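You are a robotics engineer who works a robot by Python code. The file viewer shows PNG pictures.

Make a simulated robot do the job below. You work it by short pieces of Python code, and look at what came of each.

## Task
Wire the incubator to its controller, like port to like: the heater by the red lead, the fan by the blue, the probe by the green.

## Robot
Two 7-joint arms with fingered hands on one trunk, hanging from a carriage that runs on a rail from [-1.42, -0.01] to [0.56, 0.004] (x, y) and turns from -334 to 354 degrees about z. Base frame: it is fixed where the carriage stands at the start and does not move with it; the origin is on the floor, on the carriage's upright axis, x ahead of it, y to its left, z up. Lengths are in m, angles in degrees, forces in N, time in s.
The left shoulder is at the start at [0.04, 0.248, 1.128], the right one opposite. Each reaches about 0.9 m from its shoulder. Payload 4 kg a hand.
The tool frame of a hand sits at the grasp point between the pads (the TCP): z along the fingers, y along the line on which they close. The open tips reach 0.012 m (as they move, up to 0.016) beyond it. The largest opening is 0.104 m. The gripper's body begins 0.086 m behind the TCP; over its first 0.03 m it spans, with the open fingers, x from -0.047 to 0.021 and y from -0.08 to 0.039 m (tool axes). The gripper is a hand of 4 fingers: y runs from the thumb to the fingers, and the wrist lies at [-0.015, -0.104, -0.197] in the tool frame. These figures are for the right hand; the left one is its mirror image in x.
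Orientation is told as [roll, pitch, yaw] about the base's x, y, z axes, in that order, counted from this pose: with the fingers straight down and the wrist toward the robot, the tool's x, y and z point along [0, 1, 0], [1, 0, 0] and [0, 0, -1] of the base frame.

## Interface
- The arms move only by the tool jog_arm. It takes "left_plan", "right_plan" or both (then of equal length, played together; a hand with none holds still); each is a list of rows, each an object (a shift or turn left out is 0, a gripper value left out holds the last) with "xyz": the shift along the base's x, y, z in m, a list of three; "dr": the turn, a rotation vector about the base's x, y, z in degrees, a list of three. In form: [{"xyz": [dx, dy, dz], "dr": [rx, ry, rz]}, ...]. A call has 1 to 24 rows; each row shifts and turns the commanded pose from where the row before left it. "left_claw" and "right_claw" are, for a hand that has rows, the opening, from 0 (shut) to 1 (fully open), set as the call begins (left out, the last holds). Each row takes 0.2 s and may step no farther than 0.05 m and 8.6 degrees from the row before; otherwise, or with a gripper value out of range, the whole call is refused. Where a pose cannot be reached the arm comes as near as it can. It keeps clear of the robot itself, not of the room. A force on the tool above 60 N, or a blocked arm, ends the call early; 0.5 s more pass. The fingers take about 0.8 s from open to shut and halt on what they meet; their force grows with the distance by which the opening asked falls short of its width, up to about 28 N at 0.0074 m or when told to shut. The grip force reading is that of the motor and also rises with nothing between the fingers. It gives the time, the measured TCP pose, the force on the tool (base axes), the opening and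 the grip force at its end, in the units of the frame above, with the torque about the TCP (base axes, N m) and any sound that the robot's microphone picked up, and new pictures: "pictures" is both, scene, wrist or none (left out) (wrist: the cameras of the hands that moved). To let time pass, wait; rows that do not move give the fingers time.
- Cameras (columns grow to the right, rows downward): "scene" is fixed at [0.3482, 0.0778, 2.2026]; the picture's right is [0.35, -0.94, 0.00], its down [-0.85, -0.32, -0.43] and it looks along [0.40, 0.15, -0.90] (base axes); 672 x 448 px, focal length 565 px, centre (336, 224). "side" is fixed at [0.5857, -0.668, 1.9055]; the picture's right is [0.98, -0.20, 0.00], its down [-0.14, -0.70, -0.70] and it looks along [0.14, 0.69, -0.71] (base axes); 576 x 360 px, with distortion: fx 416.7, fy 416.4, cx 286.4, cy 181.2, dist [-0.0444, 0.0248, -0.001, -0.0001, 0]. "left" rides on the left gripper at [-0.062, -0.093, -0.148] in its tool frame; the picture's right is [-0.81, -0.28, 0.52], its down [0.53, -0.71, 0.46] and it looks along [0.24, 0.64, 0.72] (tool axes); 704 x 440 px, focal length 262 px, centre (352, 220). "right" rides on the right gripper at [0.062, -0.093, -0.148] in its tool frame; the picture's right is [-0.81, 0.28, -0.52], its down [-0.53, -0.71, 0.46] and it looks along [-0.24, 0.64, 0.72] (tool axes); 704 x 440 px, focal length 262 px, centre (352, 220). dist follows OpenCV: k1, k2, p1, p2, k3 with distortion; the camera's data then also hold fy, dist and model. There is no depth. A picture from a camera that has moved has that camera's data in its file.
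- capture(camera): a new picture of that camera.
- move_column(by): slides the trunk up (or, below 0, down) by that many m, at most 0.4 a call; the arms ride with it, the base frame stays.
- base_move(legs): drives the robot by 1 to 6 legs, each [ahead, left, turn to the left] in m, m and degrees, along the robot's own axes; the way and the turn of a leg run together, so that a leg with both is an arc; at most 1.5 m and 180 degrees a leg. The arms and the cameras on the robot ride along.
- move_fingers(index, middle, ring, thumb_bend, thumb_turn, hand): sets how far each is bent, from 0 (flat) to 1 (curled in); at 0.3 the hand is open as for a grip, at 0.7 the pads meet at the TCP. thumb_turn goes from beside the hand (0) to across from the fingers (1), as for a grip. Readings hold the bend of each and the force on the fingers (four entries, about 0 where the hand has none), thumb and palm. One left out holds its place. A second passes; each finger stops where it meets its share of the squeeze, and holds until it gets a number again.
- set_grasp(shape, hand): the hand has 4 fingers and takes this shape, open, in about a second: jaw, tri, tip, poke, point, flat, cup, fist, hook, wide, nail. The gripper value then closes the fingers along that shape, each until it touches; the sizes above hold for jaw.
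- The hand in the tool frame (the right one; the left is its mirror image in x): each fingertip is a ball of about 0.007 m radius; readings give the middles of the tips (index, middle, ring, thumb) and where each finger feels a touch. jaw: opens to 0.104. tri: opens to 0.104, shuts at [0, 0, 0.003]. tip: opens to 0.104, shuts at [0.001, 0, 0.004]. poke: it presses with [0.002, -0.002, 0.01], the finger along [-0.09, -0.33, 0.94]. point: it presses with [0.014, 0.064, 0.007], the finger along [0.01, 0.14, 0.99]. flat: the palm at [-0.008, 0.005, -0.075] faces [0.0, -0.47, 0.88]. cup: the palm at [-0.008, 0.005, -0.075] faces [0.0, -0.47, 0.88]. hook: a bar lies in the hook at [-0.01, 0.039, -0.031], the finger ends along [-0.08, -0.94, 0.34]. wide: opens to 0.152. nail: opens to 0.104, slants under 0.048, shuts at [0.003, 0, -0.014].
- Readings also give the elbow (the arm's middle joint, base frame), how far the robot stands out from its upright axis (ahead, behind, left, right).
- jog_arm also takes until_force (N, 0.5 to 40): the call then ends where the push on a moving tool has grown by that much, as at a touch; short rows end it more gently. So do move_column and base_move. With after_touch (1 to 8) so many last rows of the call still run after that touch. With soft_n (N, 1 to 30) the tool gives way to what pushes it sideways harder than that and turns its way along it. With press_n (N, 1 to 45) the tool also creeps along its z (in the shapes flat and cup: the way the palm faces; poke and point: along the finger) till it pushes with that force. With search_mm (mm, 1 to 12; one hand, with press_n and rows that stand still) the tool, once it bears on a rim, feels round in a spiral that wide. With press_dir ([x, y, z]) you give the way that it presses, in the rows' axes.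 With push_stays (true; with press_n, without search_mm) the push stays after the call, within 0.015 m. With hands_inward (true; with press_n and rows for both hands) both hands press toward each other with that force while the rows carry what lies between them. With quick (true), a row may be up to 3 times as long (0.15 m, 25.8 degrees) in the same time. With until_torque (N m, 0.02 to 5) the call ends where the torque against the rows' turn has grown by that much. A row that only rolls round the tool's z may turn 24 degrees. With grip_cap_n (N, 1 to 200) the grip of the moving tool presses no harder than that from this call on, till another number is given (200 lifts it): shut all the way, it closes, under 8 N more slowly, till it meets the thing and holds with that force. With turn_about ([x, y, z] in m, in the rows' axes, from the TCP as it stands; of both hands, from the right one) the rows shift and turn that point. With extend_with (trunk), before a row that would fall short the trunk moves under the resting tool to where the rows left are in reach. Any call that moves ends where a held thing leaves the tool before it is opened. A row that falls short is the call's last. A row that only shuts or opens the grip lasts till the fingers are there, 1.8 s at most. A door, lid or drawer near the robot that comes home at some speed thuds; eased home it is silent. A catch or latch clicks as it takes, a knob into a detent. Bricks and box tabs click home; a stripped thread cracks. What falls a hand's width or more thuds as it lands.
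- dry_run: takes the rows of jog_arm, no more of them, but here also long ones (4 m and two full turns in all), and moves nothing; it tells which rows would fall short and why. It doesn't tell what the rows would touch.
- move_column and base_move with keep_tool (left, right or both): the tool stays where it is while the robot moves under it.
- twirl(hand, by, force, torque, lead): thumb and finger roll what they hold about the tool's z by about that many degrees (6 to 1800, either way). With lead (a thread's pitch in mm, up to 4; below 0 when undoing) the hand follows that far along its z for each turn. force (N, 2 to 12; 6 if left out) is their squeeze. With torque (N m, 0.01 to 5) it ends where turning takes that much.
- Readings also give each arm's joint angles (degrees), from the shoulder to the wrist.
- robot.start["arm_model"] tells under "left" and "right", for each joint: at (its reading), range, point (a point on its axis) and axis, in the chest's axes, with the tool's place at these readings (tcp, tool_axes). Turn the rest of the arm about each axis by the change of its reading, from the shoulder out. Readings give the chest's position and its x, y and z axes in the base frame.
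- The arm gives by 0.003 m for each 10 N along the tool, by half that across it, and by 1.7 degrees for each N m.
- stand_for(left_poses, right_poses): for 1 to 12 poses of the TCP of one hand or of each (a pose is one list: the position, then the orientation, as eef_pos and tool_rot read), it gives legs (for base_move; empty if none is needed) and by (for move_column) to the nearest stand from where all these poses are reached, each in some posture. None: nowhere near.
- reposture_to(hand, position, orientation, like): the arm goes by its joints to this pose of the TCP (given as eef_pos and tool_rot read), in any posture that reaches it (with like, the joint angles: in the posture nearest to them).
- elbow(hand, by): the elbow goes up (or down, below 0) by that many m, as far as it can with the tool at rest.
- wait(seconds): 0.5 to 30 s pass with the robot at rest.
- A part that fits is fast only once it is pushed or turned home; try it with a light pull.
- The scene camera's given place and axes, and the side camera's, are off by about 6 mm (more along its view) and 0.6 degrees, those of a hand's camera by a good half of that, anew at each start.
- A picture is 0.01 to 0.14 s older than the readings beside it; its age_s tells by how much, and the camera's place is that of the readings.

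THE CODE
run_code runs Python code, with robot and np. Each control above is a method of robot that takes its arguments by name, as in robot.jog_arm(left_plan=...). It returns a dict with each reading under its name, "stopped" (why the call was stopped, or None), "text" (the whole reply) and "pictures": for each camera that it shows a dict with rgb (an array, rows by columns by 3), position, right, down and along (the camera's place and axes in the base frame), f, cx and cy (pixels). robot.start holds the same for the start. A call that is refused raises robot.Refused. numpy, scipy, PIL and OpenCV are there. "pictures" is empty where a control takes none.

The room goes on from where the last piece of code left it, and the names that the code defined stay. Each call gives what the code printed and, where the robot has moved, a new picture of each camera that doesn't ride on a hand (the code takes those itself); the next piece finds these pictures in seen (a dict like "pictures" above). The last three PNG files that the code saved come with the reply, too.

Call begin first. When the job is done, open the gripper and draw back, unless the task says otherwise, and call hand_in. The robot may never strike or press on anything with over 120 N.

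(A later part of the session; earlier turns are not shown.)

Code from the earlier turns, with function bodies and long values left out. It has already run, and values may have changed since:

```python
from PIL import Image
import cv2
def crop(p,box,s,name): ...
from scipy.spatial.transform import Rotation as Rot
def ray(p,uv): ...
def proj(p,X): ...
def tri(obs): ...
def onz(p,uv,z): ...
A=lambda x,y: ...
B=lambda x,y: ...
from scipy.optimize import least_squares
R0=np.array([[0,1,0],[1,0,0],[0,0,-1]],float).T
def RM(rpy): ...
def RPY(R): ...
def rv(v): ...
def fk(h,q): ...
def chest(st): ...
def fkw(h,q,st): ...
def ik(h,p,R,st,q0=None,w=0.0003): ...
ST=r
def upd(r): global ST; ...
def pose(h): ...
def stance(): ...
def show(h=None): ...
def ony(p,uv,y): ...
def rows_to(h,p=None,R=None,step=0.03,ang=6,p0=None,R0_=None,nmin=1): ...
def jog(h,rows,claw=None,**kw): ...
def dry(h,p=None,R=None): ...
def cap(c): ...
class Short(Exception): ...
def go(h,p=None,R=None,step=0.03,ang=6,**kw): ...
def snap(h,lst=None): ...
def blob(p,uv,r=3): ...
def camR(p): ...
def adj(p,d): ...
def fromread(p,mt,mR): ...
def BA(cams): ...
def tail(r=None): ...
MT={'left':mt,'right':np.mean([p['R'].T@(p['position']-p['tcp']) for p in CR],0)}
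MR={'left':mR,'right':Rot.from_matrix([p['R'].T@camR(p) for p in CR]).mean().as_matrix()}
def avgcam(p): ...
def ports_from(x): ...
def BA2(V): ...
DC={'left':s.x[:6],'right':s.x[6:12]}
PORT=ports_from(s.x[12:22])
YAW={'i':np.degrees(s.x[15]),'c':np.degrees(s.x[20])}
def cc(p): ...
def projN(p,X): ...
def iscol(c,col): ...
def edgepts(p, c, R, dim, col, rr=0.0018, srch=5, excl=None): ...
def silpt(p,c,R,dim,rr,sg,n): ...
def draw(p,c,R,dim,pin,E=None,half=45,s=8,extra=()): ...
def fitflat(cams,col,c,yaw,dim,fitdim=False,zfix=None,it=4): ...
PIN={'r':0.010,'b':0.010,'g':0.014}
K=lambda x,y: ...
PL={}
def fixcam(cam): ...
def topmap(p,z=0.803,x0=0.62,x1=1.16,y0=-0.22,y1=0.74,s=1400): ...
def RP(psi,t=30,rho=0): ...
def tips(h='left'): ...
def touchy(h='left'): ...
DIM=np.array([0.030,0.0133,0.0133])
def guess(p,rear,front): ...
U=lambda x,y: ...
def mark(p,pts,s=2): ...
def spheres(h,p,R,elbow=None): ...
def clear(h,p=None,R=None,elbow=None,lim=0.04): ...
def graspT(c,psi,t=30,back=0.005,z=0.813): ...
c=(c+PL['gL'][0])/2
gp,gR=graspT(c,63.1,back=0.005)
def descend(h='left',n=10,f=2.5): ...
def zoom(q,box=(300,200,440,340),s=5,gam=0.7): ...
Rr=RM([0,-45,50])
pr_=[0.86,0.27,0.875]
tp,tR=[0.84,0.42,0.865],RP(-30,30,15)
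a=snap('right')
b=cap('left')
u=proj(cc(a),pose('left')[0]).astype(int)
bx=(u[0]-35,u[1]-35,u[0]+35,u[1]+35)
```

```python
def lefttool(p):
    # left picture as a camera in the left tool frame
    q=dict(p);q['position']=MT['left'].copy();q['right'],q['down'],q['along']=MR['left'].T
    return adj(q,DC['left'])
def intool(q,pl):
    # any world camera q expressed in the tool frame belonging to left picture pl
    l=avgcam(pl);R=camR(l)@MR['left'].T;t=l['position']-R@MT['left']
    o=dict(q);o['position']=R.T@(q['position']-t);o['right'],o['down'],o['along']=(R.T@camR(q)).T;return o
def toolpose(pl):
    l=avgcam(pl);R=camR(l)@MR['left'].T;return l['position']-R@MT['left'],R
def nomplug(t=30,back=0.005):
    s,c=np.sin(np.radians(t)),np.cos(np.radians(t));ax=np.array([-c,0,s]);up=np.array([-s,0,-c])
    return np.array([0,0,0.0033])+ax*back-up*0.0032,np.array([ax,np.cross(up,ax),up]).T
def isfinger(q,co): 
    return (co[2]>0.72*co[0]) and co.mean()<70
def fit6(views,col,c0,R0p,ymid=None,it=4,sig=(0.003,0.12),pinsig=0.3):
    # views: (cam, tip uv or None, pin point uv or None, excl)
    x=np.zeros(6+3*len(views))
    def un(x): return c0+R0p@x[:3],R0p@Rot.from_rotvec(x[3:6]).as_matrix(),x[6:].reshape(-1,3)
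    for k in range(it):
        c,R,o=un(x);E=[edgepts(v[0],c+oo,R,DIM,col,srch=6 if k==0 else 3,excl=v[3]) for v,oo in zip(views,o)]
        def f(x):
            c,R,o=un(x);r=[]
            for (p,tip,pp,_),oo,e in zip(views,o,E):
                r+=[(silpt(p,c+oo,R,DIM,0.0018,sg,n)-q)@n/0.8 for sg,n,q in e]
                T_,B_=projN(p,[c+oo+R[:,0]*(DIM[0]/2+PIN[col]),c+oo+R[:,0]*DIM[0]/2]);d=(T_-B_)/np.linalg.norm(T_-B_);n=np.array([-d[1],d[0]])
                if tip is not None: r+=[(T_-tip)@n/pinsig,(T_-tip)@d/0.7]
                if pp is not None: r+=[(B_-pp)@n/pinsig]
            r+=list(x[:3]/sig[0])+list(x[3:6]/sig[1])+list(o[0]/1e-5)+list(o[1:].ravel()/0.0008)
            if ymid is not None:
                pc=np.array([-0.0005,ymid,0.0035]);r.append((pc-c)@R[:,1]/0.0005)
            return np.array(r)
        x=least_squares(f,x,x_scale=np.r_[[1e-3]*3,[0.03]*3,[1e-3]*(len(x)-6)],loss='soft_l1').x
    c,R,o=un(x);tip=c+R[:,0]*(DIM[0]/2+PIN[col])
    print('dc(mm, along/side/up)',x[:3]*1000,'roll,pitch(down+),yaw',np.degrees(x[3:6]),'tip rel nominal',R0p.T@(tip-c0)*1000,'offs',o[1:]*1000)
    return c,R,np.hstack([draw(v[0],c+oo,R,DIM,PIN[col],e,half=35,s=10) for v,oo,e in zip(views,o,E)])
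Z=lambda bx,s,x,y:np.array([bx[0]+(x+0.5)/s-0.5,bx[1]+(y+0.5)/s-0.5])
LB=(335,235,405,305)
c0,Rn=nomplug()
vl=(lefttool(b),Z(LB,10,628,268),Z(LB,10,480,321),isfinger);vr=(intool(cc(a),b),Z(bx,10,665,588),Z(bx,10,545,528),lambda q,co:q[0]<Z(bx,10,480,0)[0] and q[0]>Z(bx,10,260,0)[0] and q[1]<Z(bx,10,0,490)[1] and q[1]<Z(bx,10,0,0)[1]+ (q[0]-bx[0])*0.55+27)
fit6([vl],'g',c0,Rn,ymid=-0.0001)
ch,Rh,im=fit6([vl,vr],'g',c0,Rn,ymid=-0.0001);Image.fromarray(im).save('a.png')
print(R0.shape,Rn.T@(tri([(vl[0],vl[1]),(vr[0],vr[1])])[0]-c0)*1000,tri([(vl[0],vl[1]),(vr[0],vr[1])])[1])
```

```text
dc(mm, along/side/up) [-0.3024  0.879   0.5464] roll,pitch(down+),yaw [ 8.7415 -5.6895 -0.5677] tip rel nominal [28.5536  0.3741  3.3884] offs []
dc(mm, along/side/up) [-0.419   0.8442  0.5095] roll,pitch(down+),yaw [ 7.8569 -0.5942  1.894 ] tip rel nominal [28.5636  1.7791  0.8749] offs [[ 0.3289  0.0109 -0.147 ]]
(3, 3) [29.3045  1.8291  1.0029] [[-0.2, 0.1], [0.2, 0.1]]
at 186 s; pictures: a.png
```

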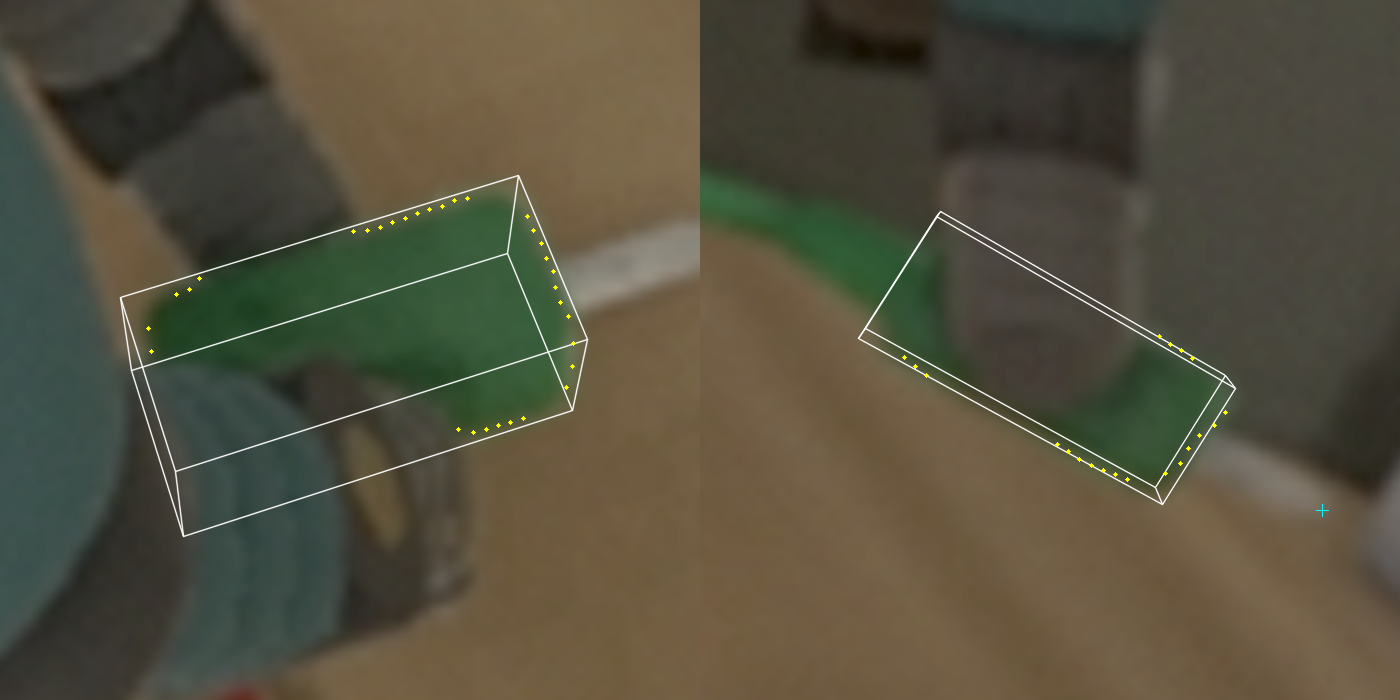

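```python
def axis(k): 
    y=np.radians(YAW[k[0]]);return np.array([np.cos(y),np.sin(y),0])
def insT(k,tip_t,ax_t,gap,rho):
    R=RP(YAW[k[0]],30,rho);a=R@ax_t;b=axis(k);w=np.cross(a,b);R=Rot.from_rotvec(w/np.linalg.norm(w)*np.arcsin(np.linalg.norm(w))).as_matrix()@R
    return PORT[k]-b*gap-R@tip_t,R
PIN['g']=0.0145
tip_t=ch+Rh[:,0]*(0.015+PIN['g']);ax_t=Rh[:,0]
for rho in(10,15,20,25):
    p,R=insT('cPROBE',tip_t,ax_t,-0.014,rho);q,e,ea,pts=ik('left',p,R,stance(),q0=[10,45,-20,80,0,-70,130])
    print(rho,p,RPY(R),q.round(),clear('left',p,R,pts[3]))
go('right',[0.85,0.28,0.88],[0,-45,32]);show('right')
p,R=insT('cPROBE',tip_t,ax_t,0.012,20)
go('left',[0.92,0.46,0.865],R,step=0.015,ang=4);print(clear('left'))
go('left',p,R,step=0.012,until_force=3);show('left');touchy();print(clear('left'))
b=snap('left');a=cap('right')
LB2=(350,215,450,315)
u=proj(cc(a),PORT['cPROBE']).astype(int);bx=(u[0]-25,u[1]-25,u[0]+25,u[1]+25)
Image.fromarray(np.hstack([zoom(a,bx,14,0.6),zoom(b,LB2,7)])).save('a.png');crop(b,(0,0,704,440),2,'b.png')
print('pred port px',proj(cc(b),PORT['cPROBE']),'pred tip px',proj(lefttool(b),tip_t))
```

```text
10 [1.0468 0.449  0.8553] [-29.6038  10.0064  95.6752] [ 22.  34. -25.  78.   3. -75. 126.] [('wrist', 'lid', 0.001), ('cuff', 'lid', 0.016), ('palm', 'ctl', 0.02)]
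15 [1.0467 0.4495 0.8553] [-29.7731  15.0037  95.6385] [ 21.  35. -22.  78.   8. -73. 125.] [('wrist', 'lid', 0.013), ('cuff', 'lid', 0.028), ('palm', 'ctl', 0.021)]
20 [1.0466 0.45   0.8552] [-29.9504  20.0008  95.5851] [ 21.  35. -20.  78.  13. -72. 123.] [('wrist', 'lid', 0.026), ('cuff', 'lid', 0.04), ('palm', 'ctl', 0.022)]
25 [1.0466 0.4504 0.855 ] [-30.1394  24.9978  95.5127] [ 20.  36. -18.  78.  18. -70. 122.] [('wrist', 'lid', 0.04), ('palm', 'ctl', 0.023)]
right pos [0.8493, 0.2793, 0.8795] rot [0.2, -44.8, 32.1] F [-0.3, 0.5, -0.4] w 0.0232 g 0.1 q [33.9, -5.9, -95.5, 71.9, -53.8, -54.5, 100.4] elb [0.6457, -0.1798, 1.0495]
base [0.4291, 0.005, 0.2] chest z 1.3159 stopped None
[]
left pos [1.0199, 0.4466, 0.8553] rot [-29.9, 19.8, 95.3] F [0.7, -0.1, -0.5] w 0.009 g 9.6 q [16.0, 40.2, -21.5, 84.9, 15.5, -72.1, 127.5] elb [0.5681, 0.4516, 1.0803]
base [0.4291, 0.0051, 0.2] chest z 1.3167 stopped None
{'left_force': [0.7, -0.1, -0.5], 'left_torque': [-0.02, 0.01, 0.01], 'left_grip_width': 0.009, 'left_grasp_force': 9.6, 'left_finger forces': [9.1, 0.0, 0.0, 0.0, 9.1, 0.0], 'left_fingertips': [[-0.0008, 0.0108, 0.0035], [0.0081, -0.0036, -0.0586], [0.0247, -0.0043, -0.0661], [-0.0028, -0.0128, 0.0033]], 'left_touch': [[-0.0013, 0.0072, 0.0037], None, None, [-0.002, -0.007, 0.0029]]}
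[('wrist', 'lid', 0.032), ('cuff', 'lid', 0.038)]
pred port px [412.5289 256.4716] pred tip px [396.8173 261.6255]
at 194 s; pictures: scene, side, a.png, b.png
```

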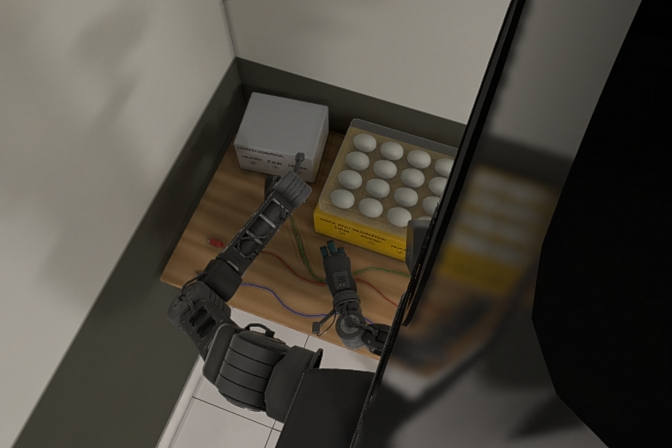

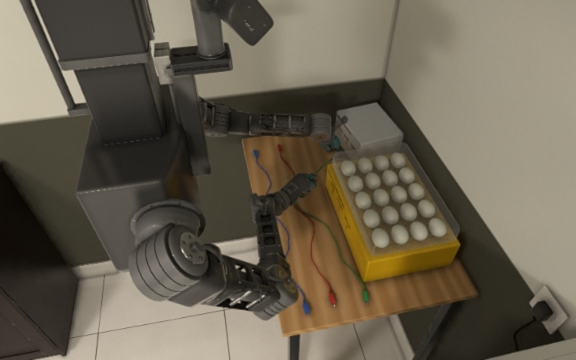

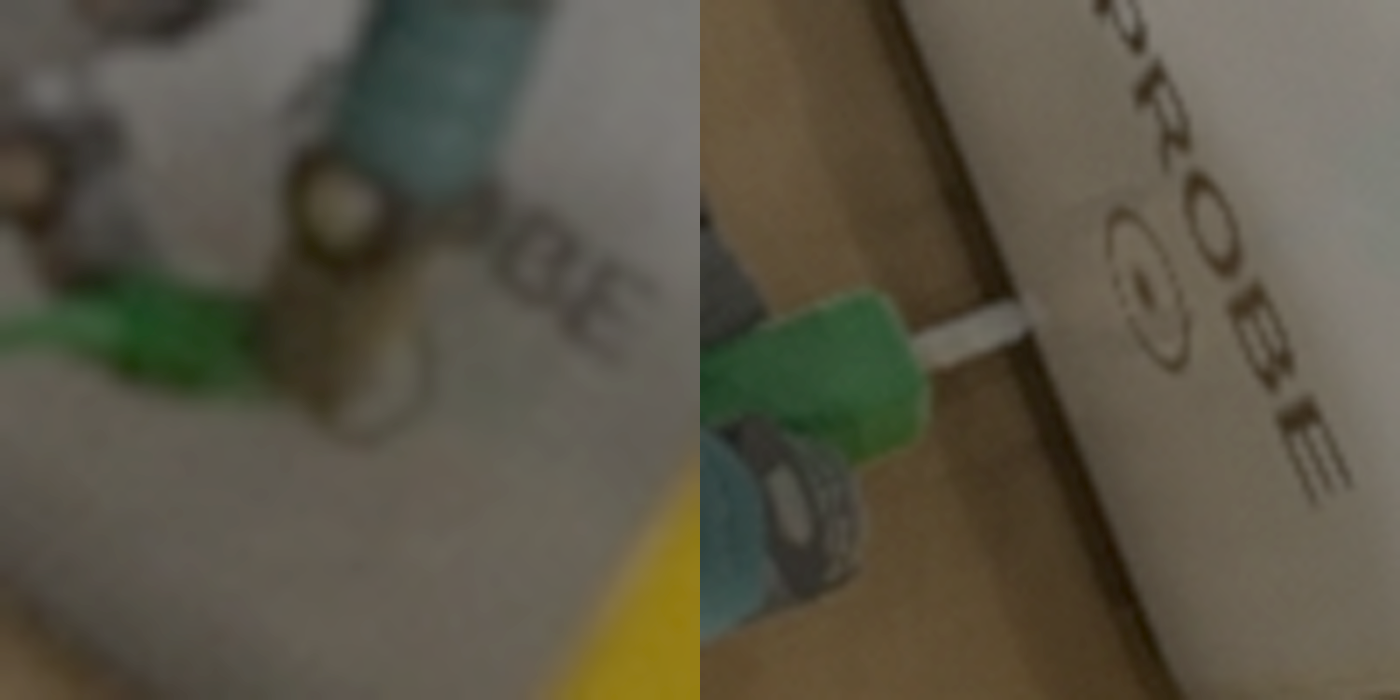

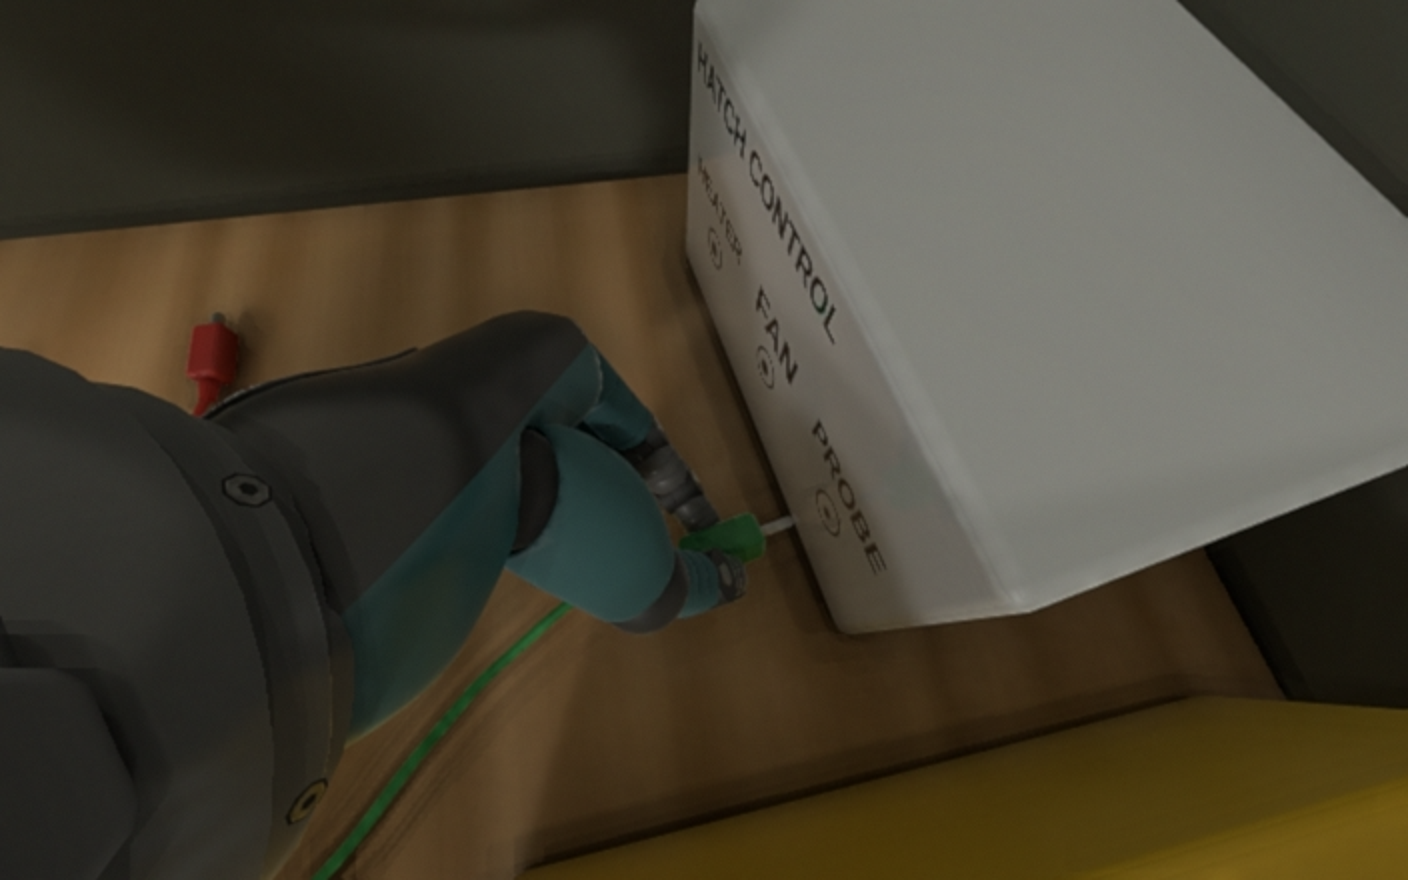

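```python
def pframe(k):
    a=axis(k);return np.array([a,np.cross([0,0,1],a),[0,0,1]]).T
def scenefit(views,col,k,c_t,R_t,sig=(0.001,0.04),it=3,half=45,s=8):
    # views: dict(pic, tip, pp, ports{name:uv}, excl); first is the left picture
    pl_=views[0]['pic'];t,Rt=toolpose(pl_);cams=[cc(v['pic']) for v in views];n=len(views)
    def un(x):
        dt,dR=x[6:9],Rot.from_rotvec(x[9:12]).as_matrix()
        c=t+dt+dR@Rt@(c_t+R_t@x[:3]);R=dR@Rt@R_t@Rot.from_rotvec(x[3:6]).as_matrix()
        q=dict(cams[0]);q['position']=t+dt+dR@(cams[0]['position']-t);q['right'],q['down'],q['along']=(dR@camR(cams[0])).T
        return c,R,[adj(q,x[12:18])]+[adj(cams[i],x[12+6*i:18+6*i]) for i in range(1,n)]
    x=np.zeros(12+6*n)
    for kk in range(it):
        c,R,cs=un(x);E=[edgepts(p,c,R,DIM,col,srch=5 if kk==0 else 3,excl=v.get('excl',isfinger)) for p,v in zip(cs,views)]
        def f(x):
            c,R,cs=un(x);r=[]
            for p,v,e in zip(cs,views,E):
                r+=[(silpt(p,c,R,DIM,0.0018,sg,nn)-q)@nn/0.9 for sg,nn,q in e]
                T_,B_=projN(p,[c+R[:,0]*(DIM[0]/2+PIN[col]),c+R[:,0]*DIM[0]/2]);d=(T_-B_)/np.linalg.norm(T_-B_);nn=np.array([-d[1],d[0]])
                if v.get('tip') is not None: r+=[(T_-v['tip'])@nn/0.25,(T_-v['tip'])@d/0.6]
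                for pp in v.get('pp',[]): r+=[(B_-pp)@nn/0.25]
                for nm,uv in v.get('ports',{}).items(): r+=list((proj(p,PORT[nm])-uv)/(0.2 if nm==k else 0.3))
            r+=list(x[:3]/sig[0])+list(x[3:6]/np.array([0.1,sig[1],sig[1]]))+list(x[6:9]/0.0007)+list(x[9:12]/0.0012)+list(x[12:15]/0.0003)+list(x[15:18]/0.0008)
            for i in range(1,n): r+=list(x[12+6*i:15+6*i]/0.0008)+list(x[15+6*i:18+6*i]/0.002)
            return np.array(r)
        so=least_squares(f,x,x_scale=np.r_[[1e-3]*3,[0.03]*3,[1e-3]*(len(x)-6)],loss='soft_l1');x=so.x
    def out(x):
        c,R,_=un(x);return np.r_[pframe(k).T@(c+R[:,0]*(DIM[0]/2+PIN[col])-PORT[k])*1000,np.degrees(pframe(k).T@R[:,0])[1:]]
    o=out(x);J=np.array([(out(x+np.eye(len(x))[i]*1e-6)-o)/1e-6 for i in range(len(x))]).T
    sd_=np.sqrt(np.diag(J@np.linalg.inv(so.jac.T@so.jac)@J.T))
    print('tip-port mm (along,left,up), axis deg (left,up):',o.round(2),'+-',sd_.round(2));print(' in-hand change',(x[:3]*1000).round(2),np.degrees(x[3:6]).round(1))
    c,R,cs=un(x)
    im=np.hstack([draw(p,c+0,R,DIM,PIN[col],e,half=half if i==0 else half*2//3,s=s if i==0 else s*3//2,extra=[PORT[k]]) for i,(p,e) in enumerate(zip(cs,E))])
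    return o,(c_t+R_t@x[:3],R_t@Rot.from_rotvec(x[3:6]).as_matrix()),im
def ports_in(p,ks,tol=2.5):
    d={}
    for k in ks:
        u=proj(cc(p),PORT[k])
        if 6<u[0]<697 and 6<u[1]<433:
            w=blob(p,u);print(k,(w-u).round(1),end='; ')
            if np.linalg.norm(w-u)<tol:d[k]=w
    print();return d
V=[dict(pic=b,pp=[Z(LB2,7,235,346),Z(LB2,7,310,322)],ports=ports_in(b,['cPROBE','cFAN','cHEAT'])),dict(pic=a,ports=ports_in(a,['cFAN','cHEAT']))]
o,(c2,R2),im=scenefit(V,'g','cPROBE',ch,Rh);Image.fromarray(im).save('a.png');crop(a,(0,0,704,440),2,'b.png')
```

```text
cPROBE [ 0.4 -0.4]; cFAN [-0.2 -0.7]; cHEAT [-0.2 -0.7]; 
cFAN [-3.3  0.4]; cHEAT [-0.2  0.3]; 
tip-port mm (along,left,up), axis deg (left,up): [-12.28   1.61  -1.95   2.29  -0.9 ] +- [0.43 0.38 1.73 0.68 2.21]
 in-hand change [ 0.58  0.57 -0.83] [0.4 0.3 2.8]
at 194 s; pictures: a.png, b.png
```

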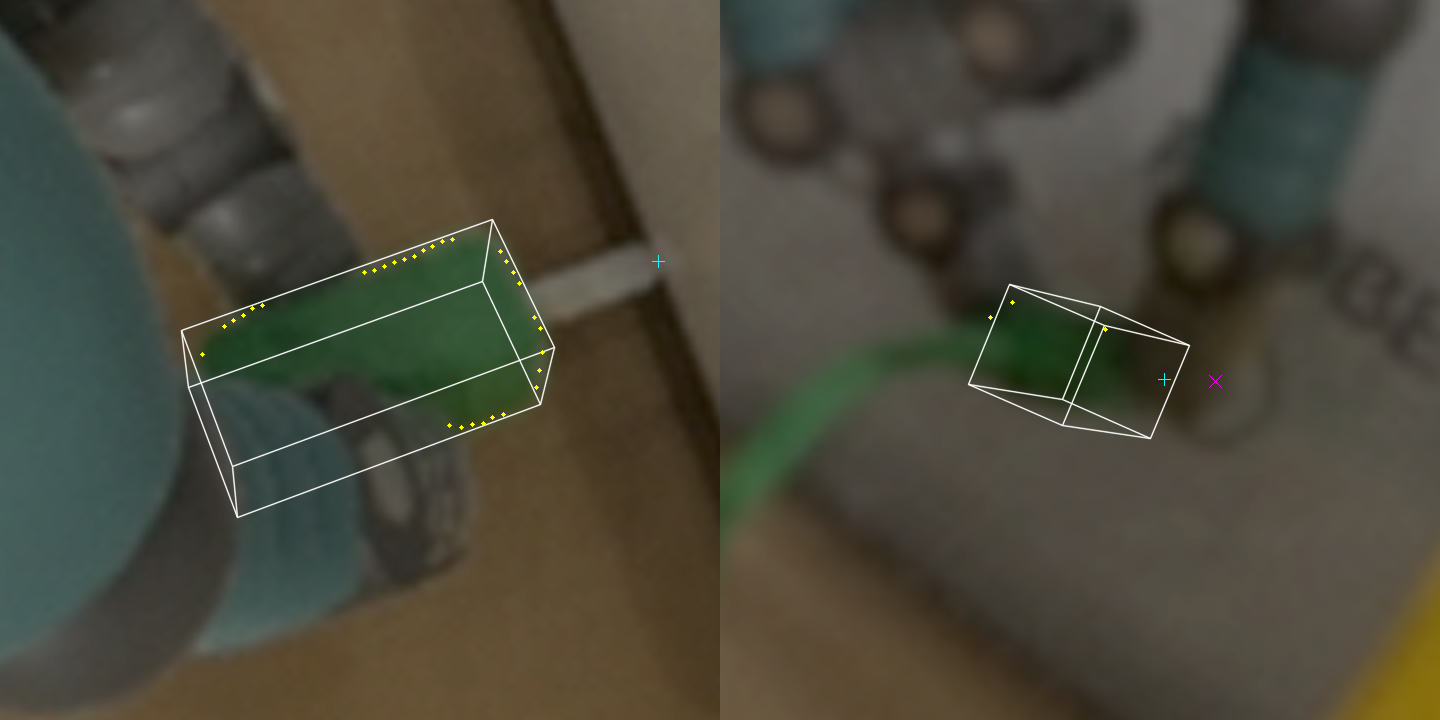

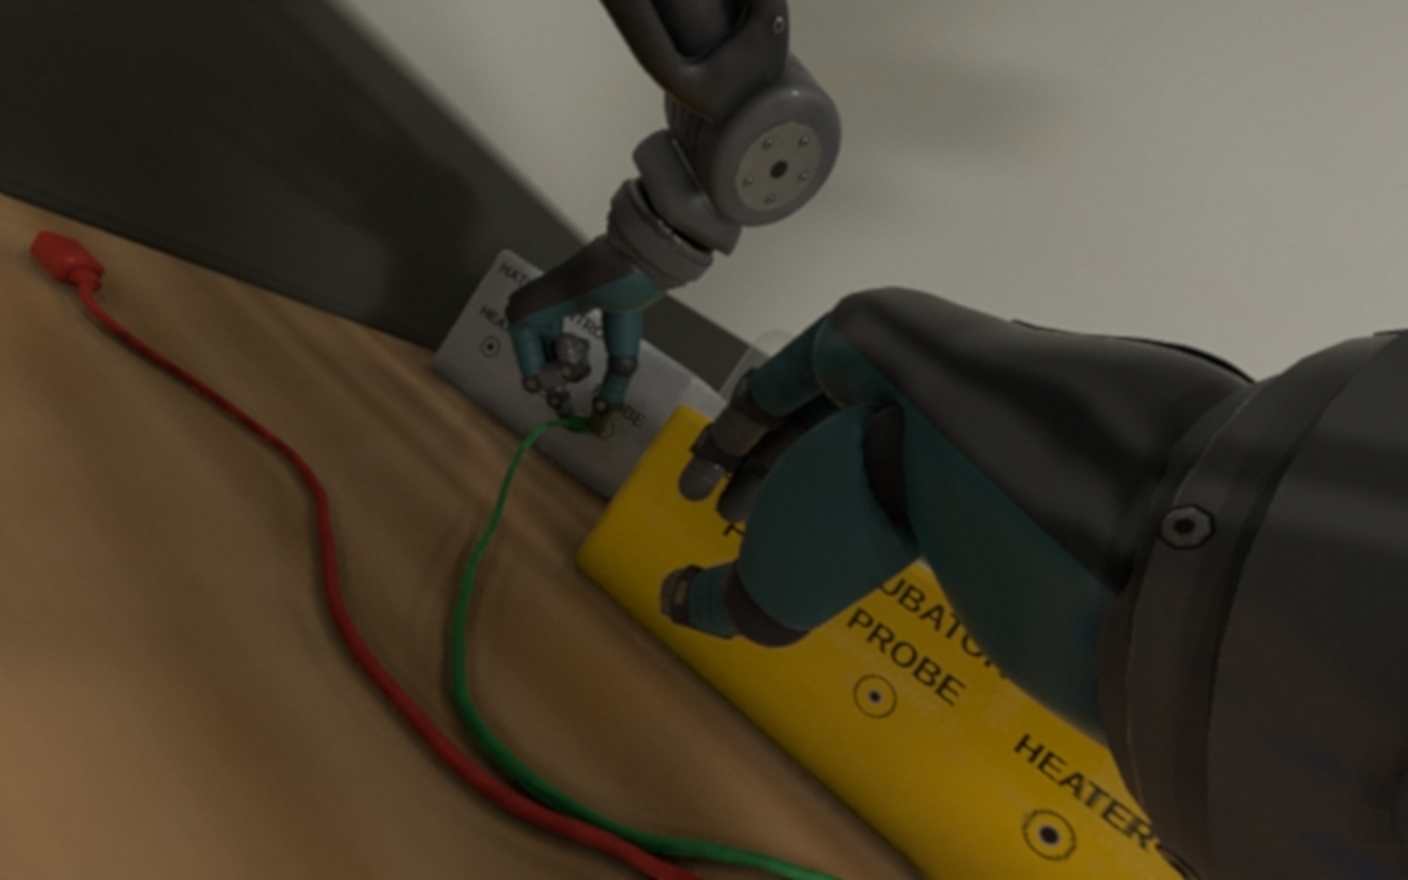

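```python
def rel(k,al=0,le=0,up=0,yaw=0,pitch=0,n=None,about=None,**kw):
    d=pframe(k)@np.array([al,le,up])/1000;w=pframe(k)@np.array([0,pitch,yaw],float)
    n=n or int(max(1,np.ceil(np.linalg.norm(d)/0.002),np.ceil(np.linalg.norm(w)/1.5)))
    if about is not None: kw['turn_about']=(pose('left')[1]@about).tolist()
    return jog('left',[{'xyz':(d/n).tolist(),'dr':(w/n).tolist()}]*n,**kw)
def tiprel(k,tip_t):
    p,R=pose('left');return (pframe(k).T@(p+R@tip_t-PORT[k])*1000).round(1)
def frel(k): return (pframe(k).T@np.array(ST.get('left_mean force',ST['left_force']))).round(1)
rel('cPROBE',le=-1.5,yaw=-2,about=tip_t)
rel('cPROBE',al=9.5,until_force=2.5);show('left');print(tiprel('cPROBE',tip_t))
b=snap('left');LB3=(360,230,430,300)
Image.fromarray(zoom(b,LB3,14,0.7)).save('a.png')
```

```text
left pos [1.0293, 0.4477, 0.8539] rot [-29.9, 19.9, 93.4] F [-0.8, -0.2, 0.9] w 0.0089 g 10.2 q [18.0, 40.7, -23.1, 82.8, 17.0, -70.4, 125.8] elb [0.5731, 0.4531, 1.0849]
base [0.4291, 0.0051, 0.2] chest z 1.3166 stopped None
[-3.6 -1.3 -1.3]
at 196 s; pictures: scene, side, a.png
```

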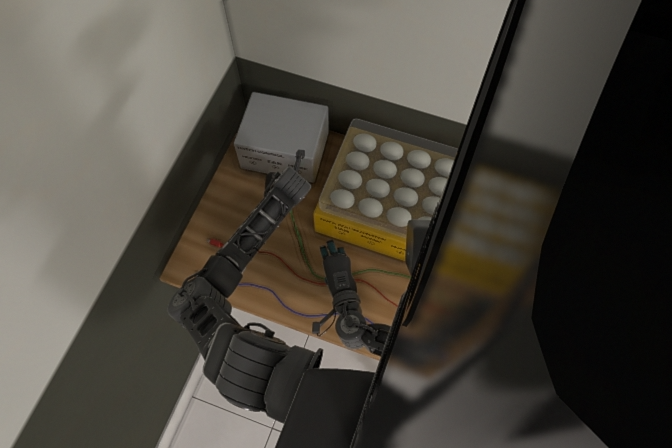

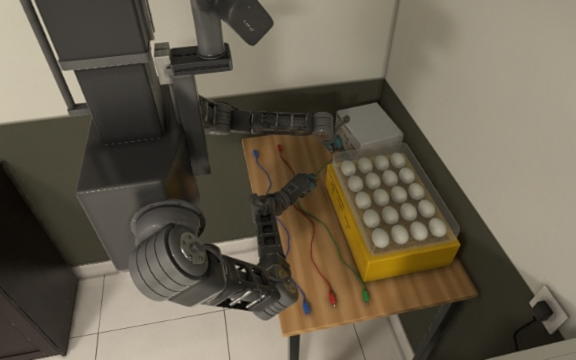

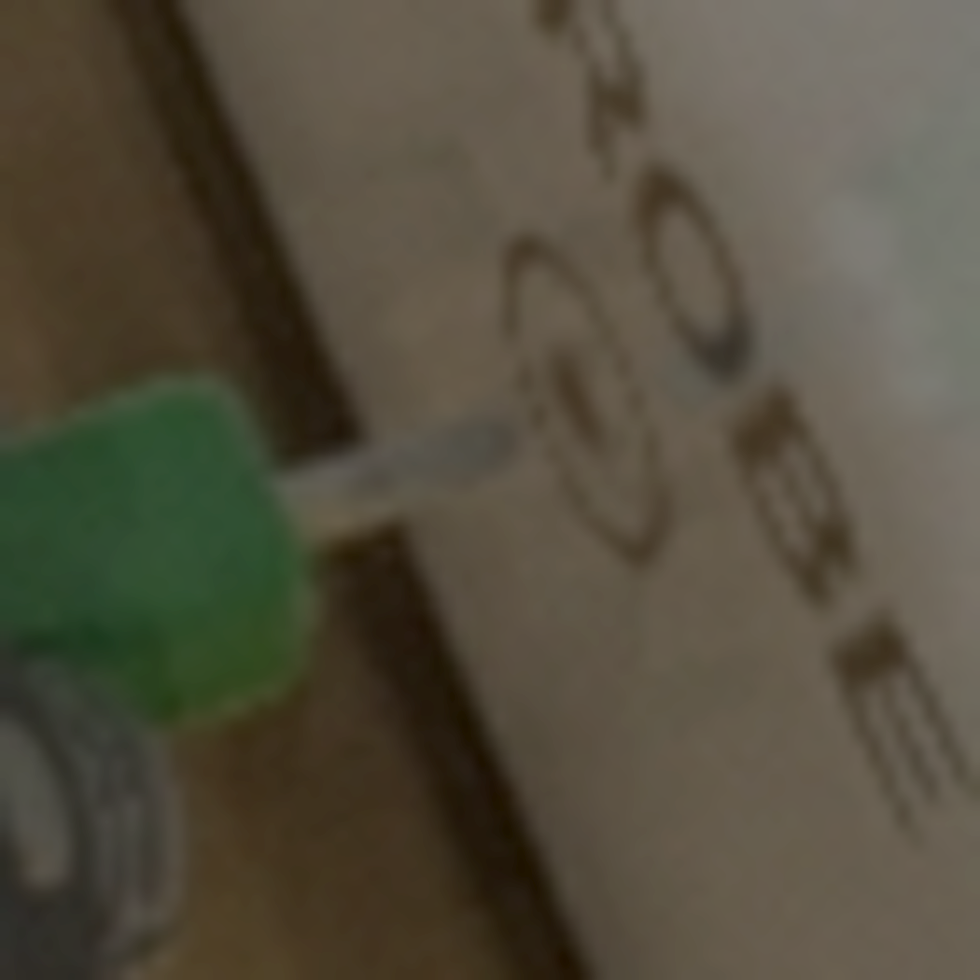

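```python
rel('cPROBE',le=0.7,up=0.5)
r=rel('cPROBE',al=12,n=16,until_force=3);show('left');print(tiprel('cPROBE',tip_t),frel('cPROBE'));tail();touchy()
b=snap('left');print(tiprel('cPROBE',tip_t),frel('cPROBE'))
Image.fromarray(zoom(b,LB3,14,0.7)).save('a.png')
```

```text
left pos [1.039, 0.4495, 0.8552] rot [-29.9, 19.9, 93.4] F [-2.1, 1.2, -1.0] w 0.009 g 18.8 q [19.8, 39.8, -23.4, 80.7, 16.9, -70.2, 124.8] elb [0.5832, 0.4504, 1.0817]
base [0.4292, 0.0051, 0.2] chest z 1.3166 stopped stopped in row 16 (left hand): the force on the tool changed by as much as was asked; the commanded pose now lies on the row's line, as far along as the tool got
[ 6.3 -0.8 -0. ] [-1.9  1.5 -1. ]
left joints allow a turn about the tool's z of: [180.0, -110.0]
stopped in row 16 (left hand): the force on the tool changed by as much as was asked; the commanded pose now lies on the row's line, as far along as the tool got
{'left_force': [-2.1, 1.2, -1.0], 'left_torque': [0.0, 0.03, 0.03], 'left_grip_width': 0.009, 'left_grasp_force': 18.8, 'left_finger forces': [17.7, 0.0, 0.0, 0.1, 16.9, 0.0], 'left_fingertips': [[-0.0016, 0.0117, 0.0029], [0.0081, -0.0036, -0.0586], [0.0247, -0.0043, -0.0661], [-0.0029, -0.0122, 0.0027]], 'left_touch': [[-0.0009, 0.007, 0.0044], None, None, [-0.0012, -0.0068, 0.003]]}
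[ 6.3 -0.6 -0. ] [-0.8  0.4 -0.7]
at 201 s; pictures: scene, side, a.png
```

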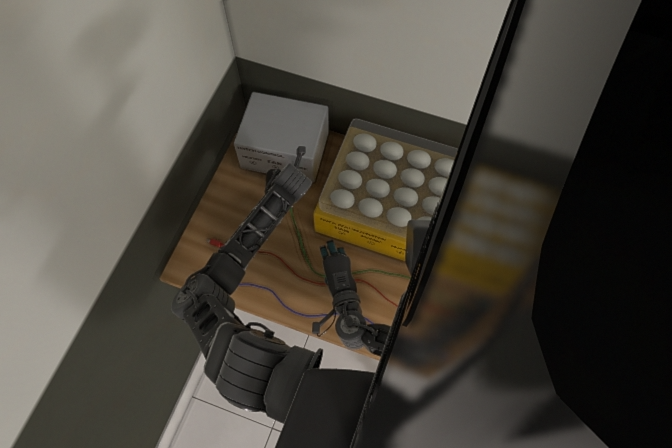

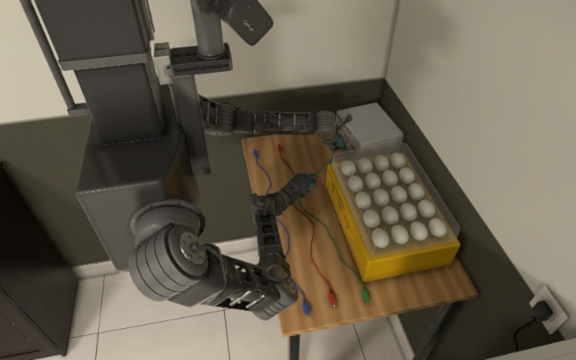

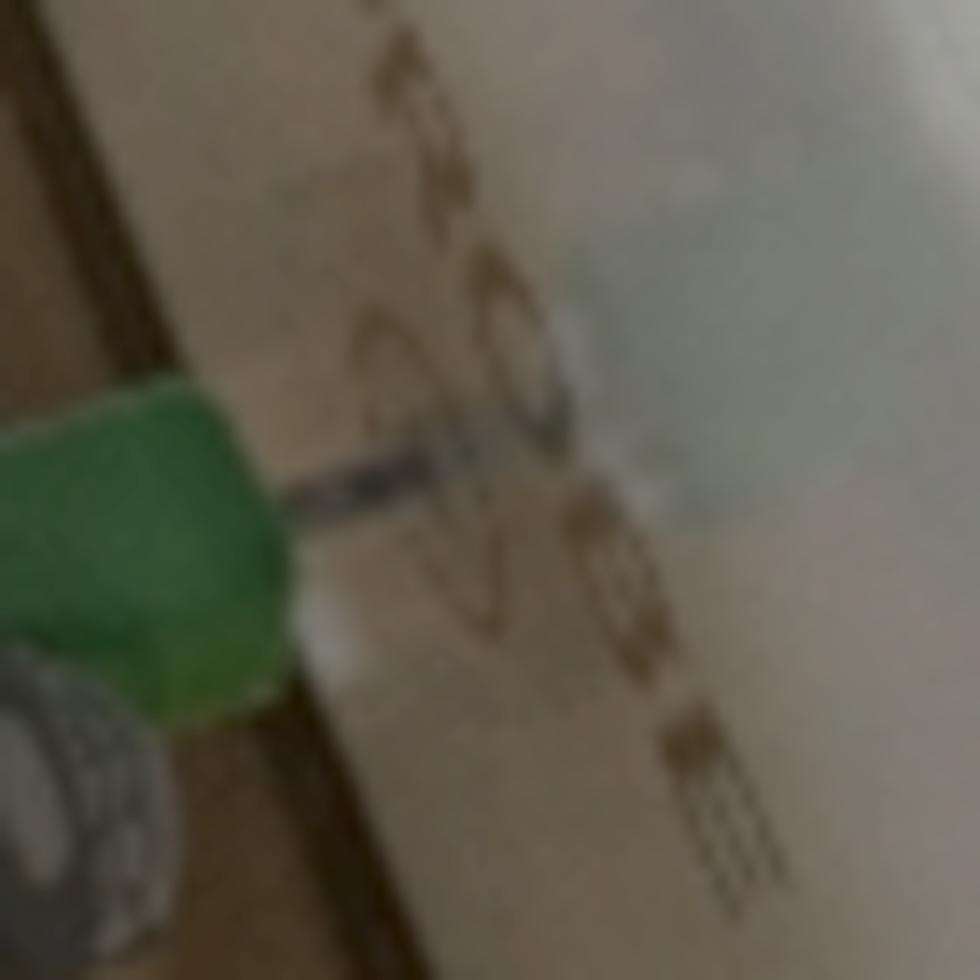

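```python
for i in range(3):
    r=rel('cPROBE',al=4,n=5,until_force=9);print(tiprel('cPROBE',tip_t),frel('cPROBE'),ST['left_grasp_force'],r['stopped']);tail()
    if r['stopped']:break
b=snap('left');print(tiprel('cPROBE',tip_t),frel('cPROBE'));touchy()
Image.fromarray(zoom(b,(340,225,430,305),12,0.7)).save('a.png')
```

```text
[ 7.7 -0.9 -0.2] [-3.6  0.7  0.5] 22.5 None
left joints allow a turn about the tool's z of: [170.0, -100.0]
[ 9.8 -1.3 -2.2] [-6.8  0.7 -0.1] 22.0 None
left joints allow a turn about the tool's z of: [170.0, -100.0]
[10.2 -1.3 -1.5] [-12.7   0.6   2.9] 22.3 None
left joints allow a turn about the tool's z of: [170.0, -90.0]
[10.3 -1.2 -1.4] [-13.5   0.1   3. ]
{'left_force': [-13.0, -2.8, 3.0], 'left_mean force': [-13.35, -1.66, 3.02], 'left_torque': [0.0, 0.03, 0.09], 'left_grip_width': 0.0088, 'left_grasp_force': 21.9, 'left_finger forces': [20.0, 0.0, 0.0, 0.0, 21.7, 0.1], 'left_fingertips': [[-0.0009, 0.0107, 0.0033], [0.0082, -0.0016, -0.0591], [0.0247, -0.0043, -0.0661], [0.0004, -0.011, 0.0029]], 'left_touch': [[-0.0009, 0.0067, 0.0036], None, None, [-0.0001, -0.0069, 0.0024]]}
at 206 s; pictures: scene, side, a.png
```

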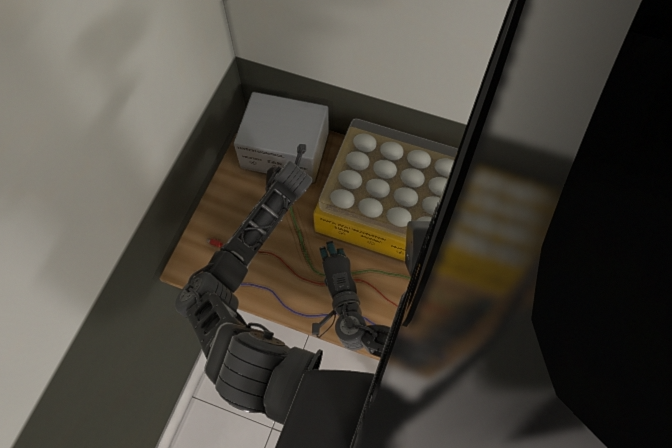

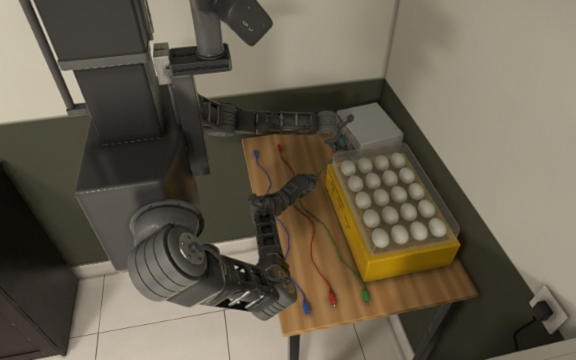

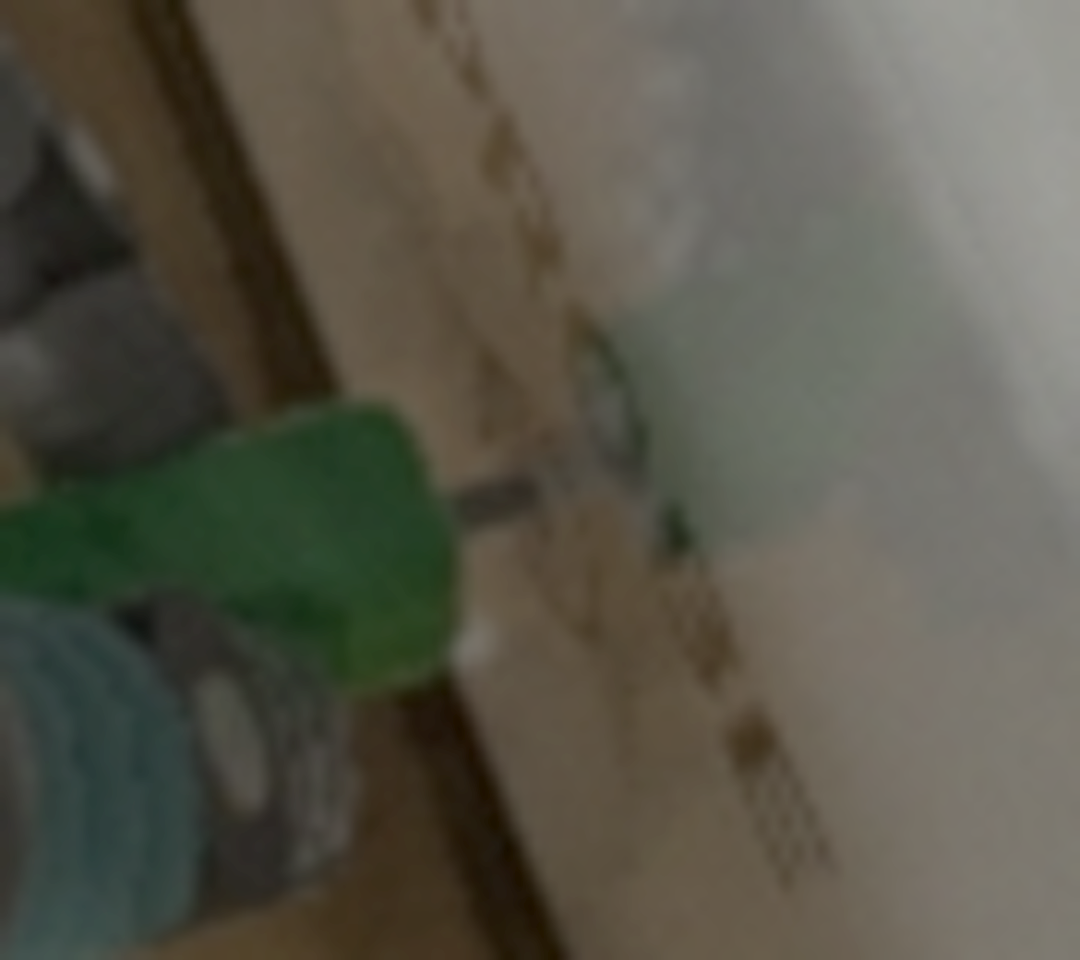

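```python
show('left')
print(ports_in(b,['cFAN','cHEAT']))
a=cap('right');print(ports_in(a,['cHEAT','iPROBE','iHEAT']))
V=[dict(pic=b,pp=[Z((340,225),12,470,507),Z((340,225),12,525,492)],ports={'cPROBE':Z((340,225),12,538,488)})]
o,(c3,R3),im=scenefit(V,'g','cPROBE',c2,R2,sig=(0.002,0.06))
Image.fromarray(im).save('a.png')
Image.fromarray(mark(cc(b),[PORT[k] for k in('cFAN','cHEAT','cPROBE')])).save('b.png')
u=proj(cc(a),PORT['cPROBE']).astype(int);bx=(u[0]-45,u[1]-45,u[0]+25,u[1]+25);Image.fromarray(zoom(a,bx,12,0.6)).save('c.png')
```

```text
left pos [1.0431, 0.4496, 0.8541] rot [-29.4, 19.9, 93.6] F [-13.35, -1.66, 3.02] w 0.0088 g 21.9 q [21.5, 38.8, -23.7, 78.2, 16.9, -70.0, 123.6] elb [0.5916, 0.4435, 1.0861]
base [0.4291, 0.0051, 0.2] chest z 1.3161 stopped None
cFAN [0.5 1.5]; cHEAT [0.4 1.5]; 
{'cFAN': array([352.8494, 191.7497]), 'cHEAT': array([327.7861, 131.1886])}
cHEAT [-0.3 -0.4]; iPROBE [ 0.2 -0.6]; iHEAT [ 0.2 -1. ]; 
{'cHEAT': array([245.9966, 172.6986]), 'iPROBE': array([437.4308, 345.8453]), 'iHEAT': array([523.3833, 413.8146])}
tip-port mm (along,left,up), axis deg (left,up): [ 7.57  0.38 -3.82 -1.9  -2.8 ] +- [0.54 0.5  2.77 0.91 3.76]
 in-hand change [-3.23  0.34 -0.06] [-6.1  1.9 -1.9]
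at 206 s; pictures: a.png, b.png, c.png
```

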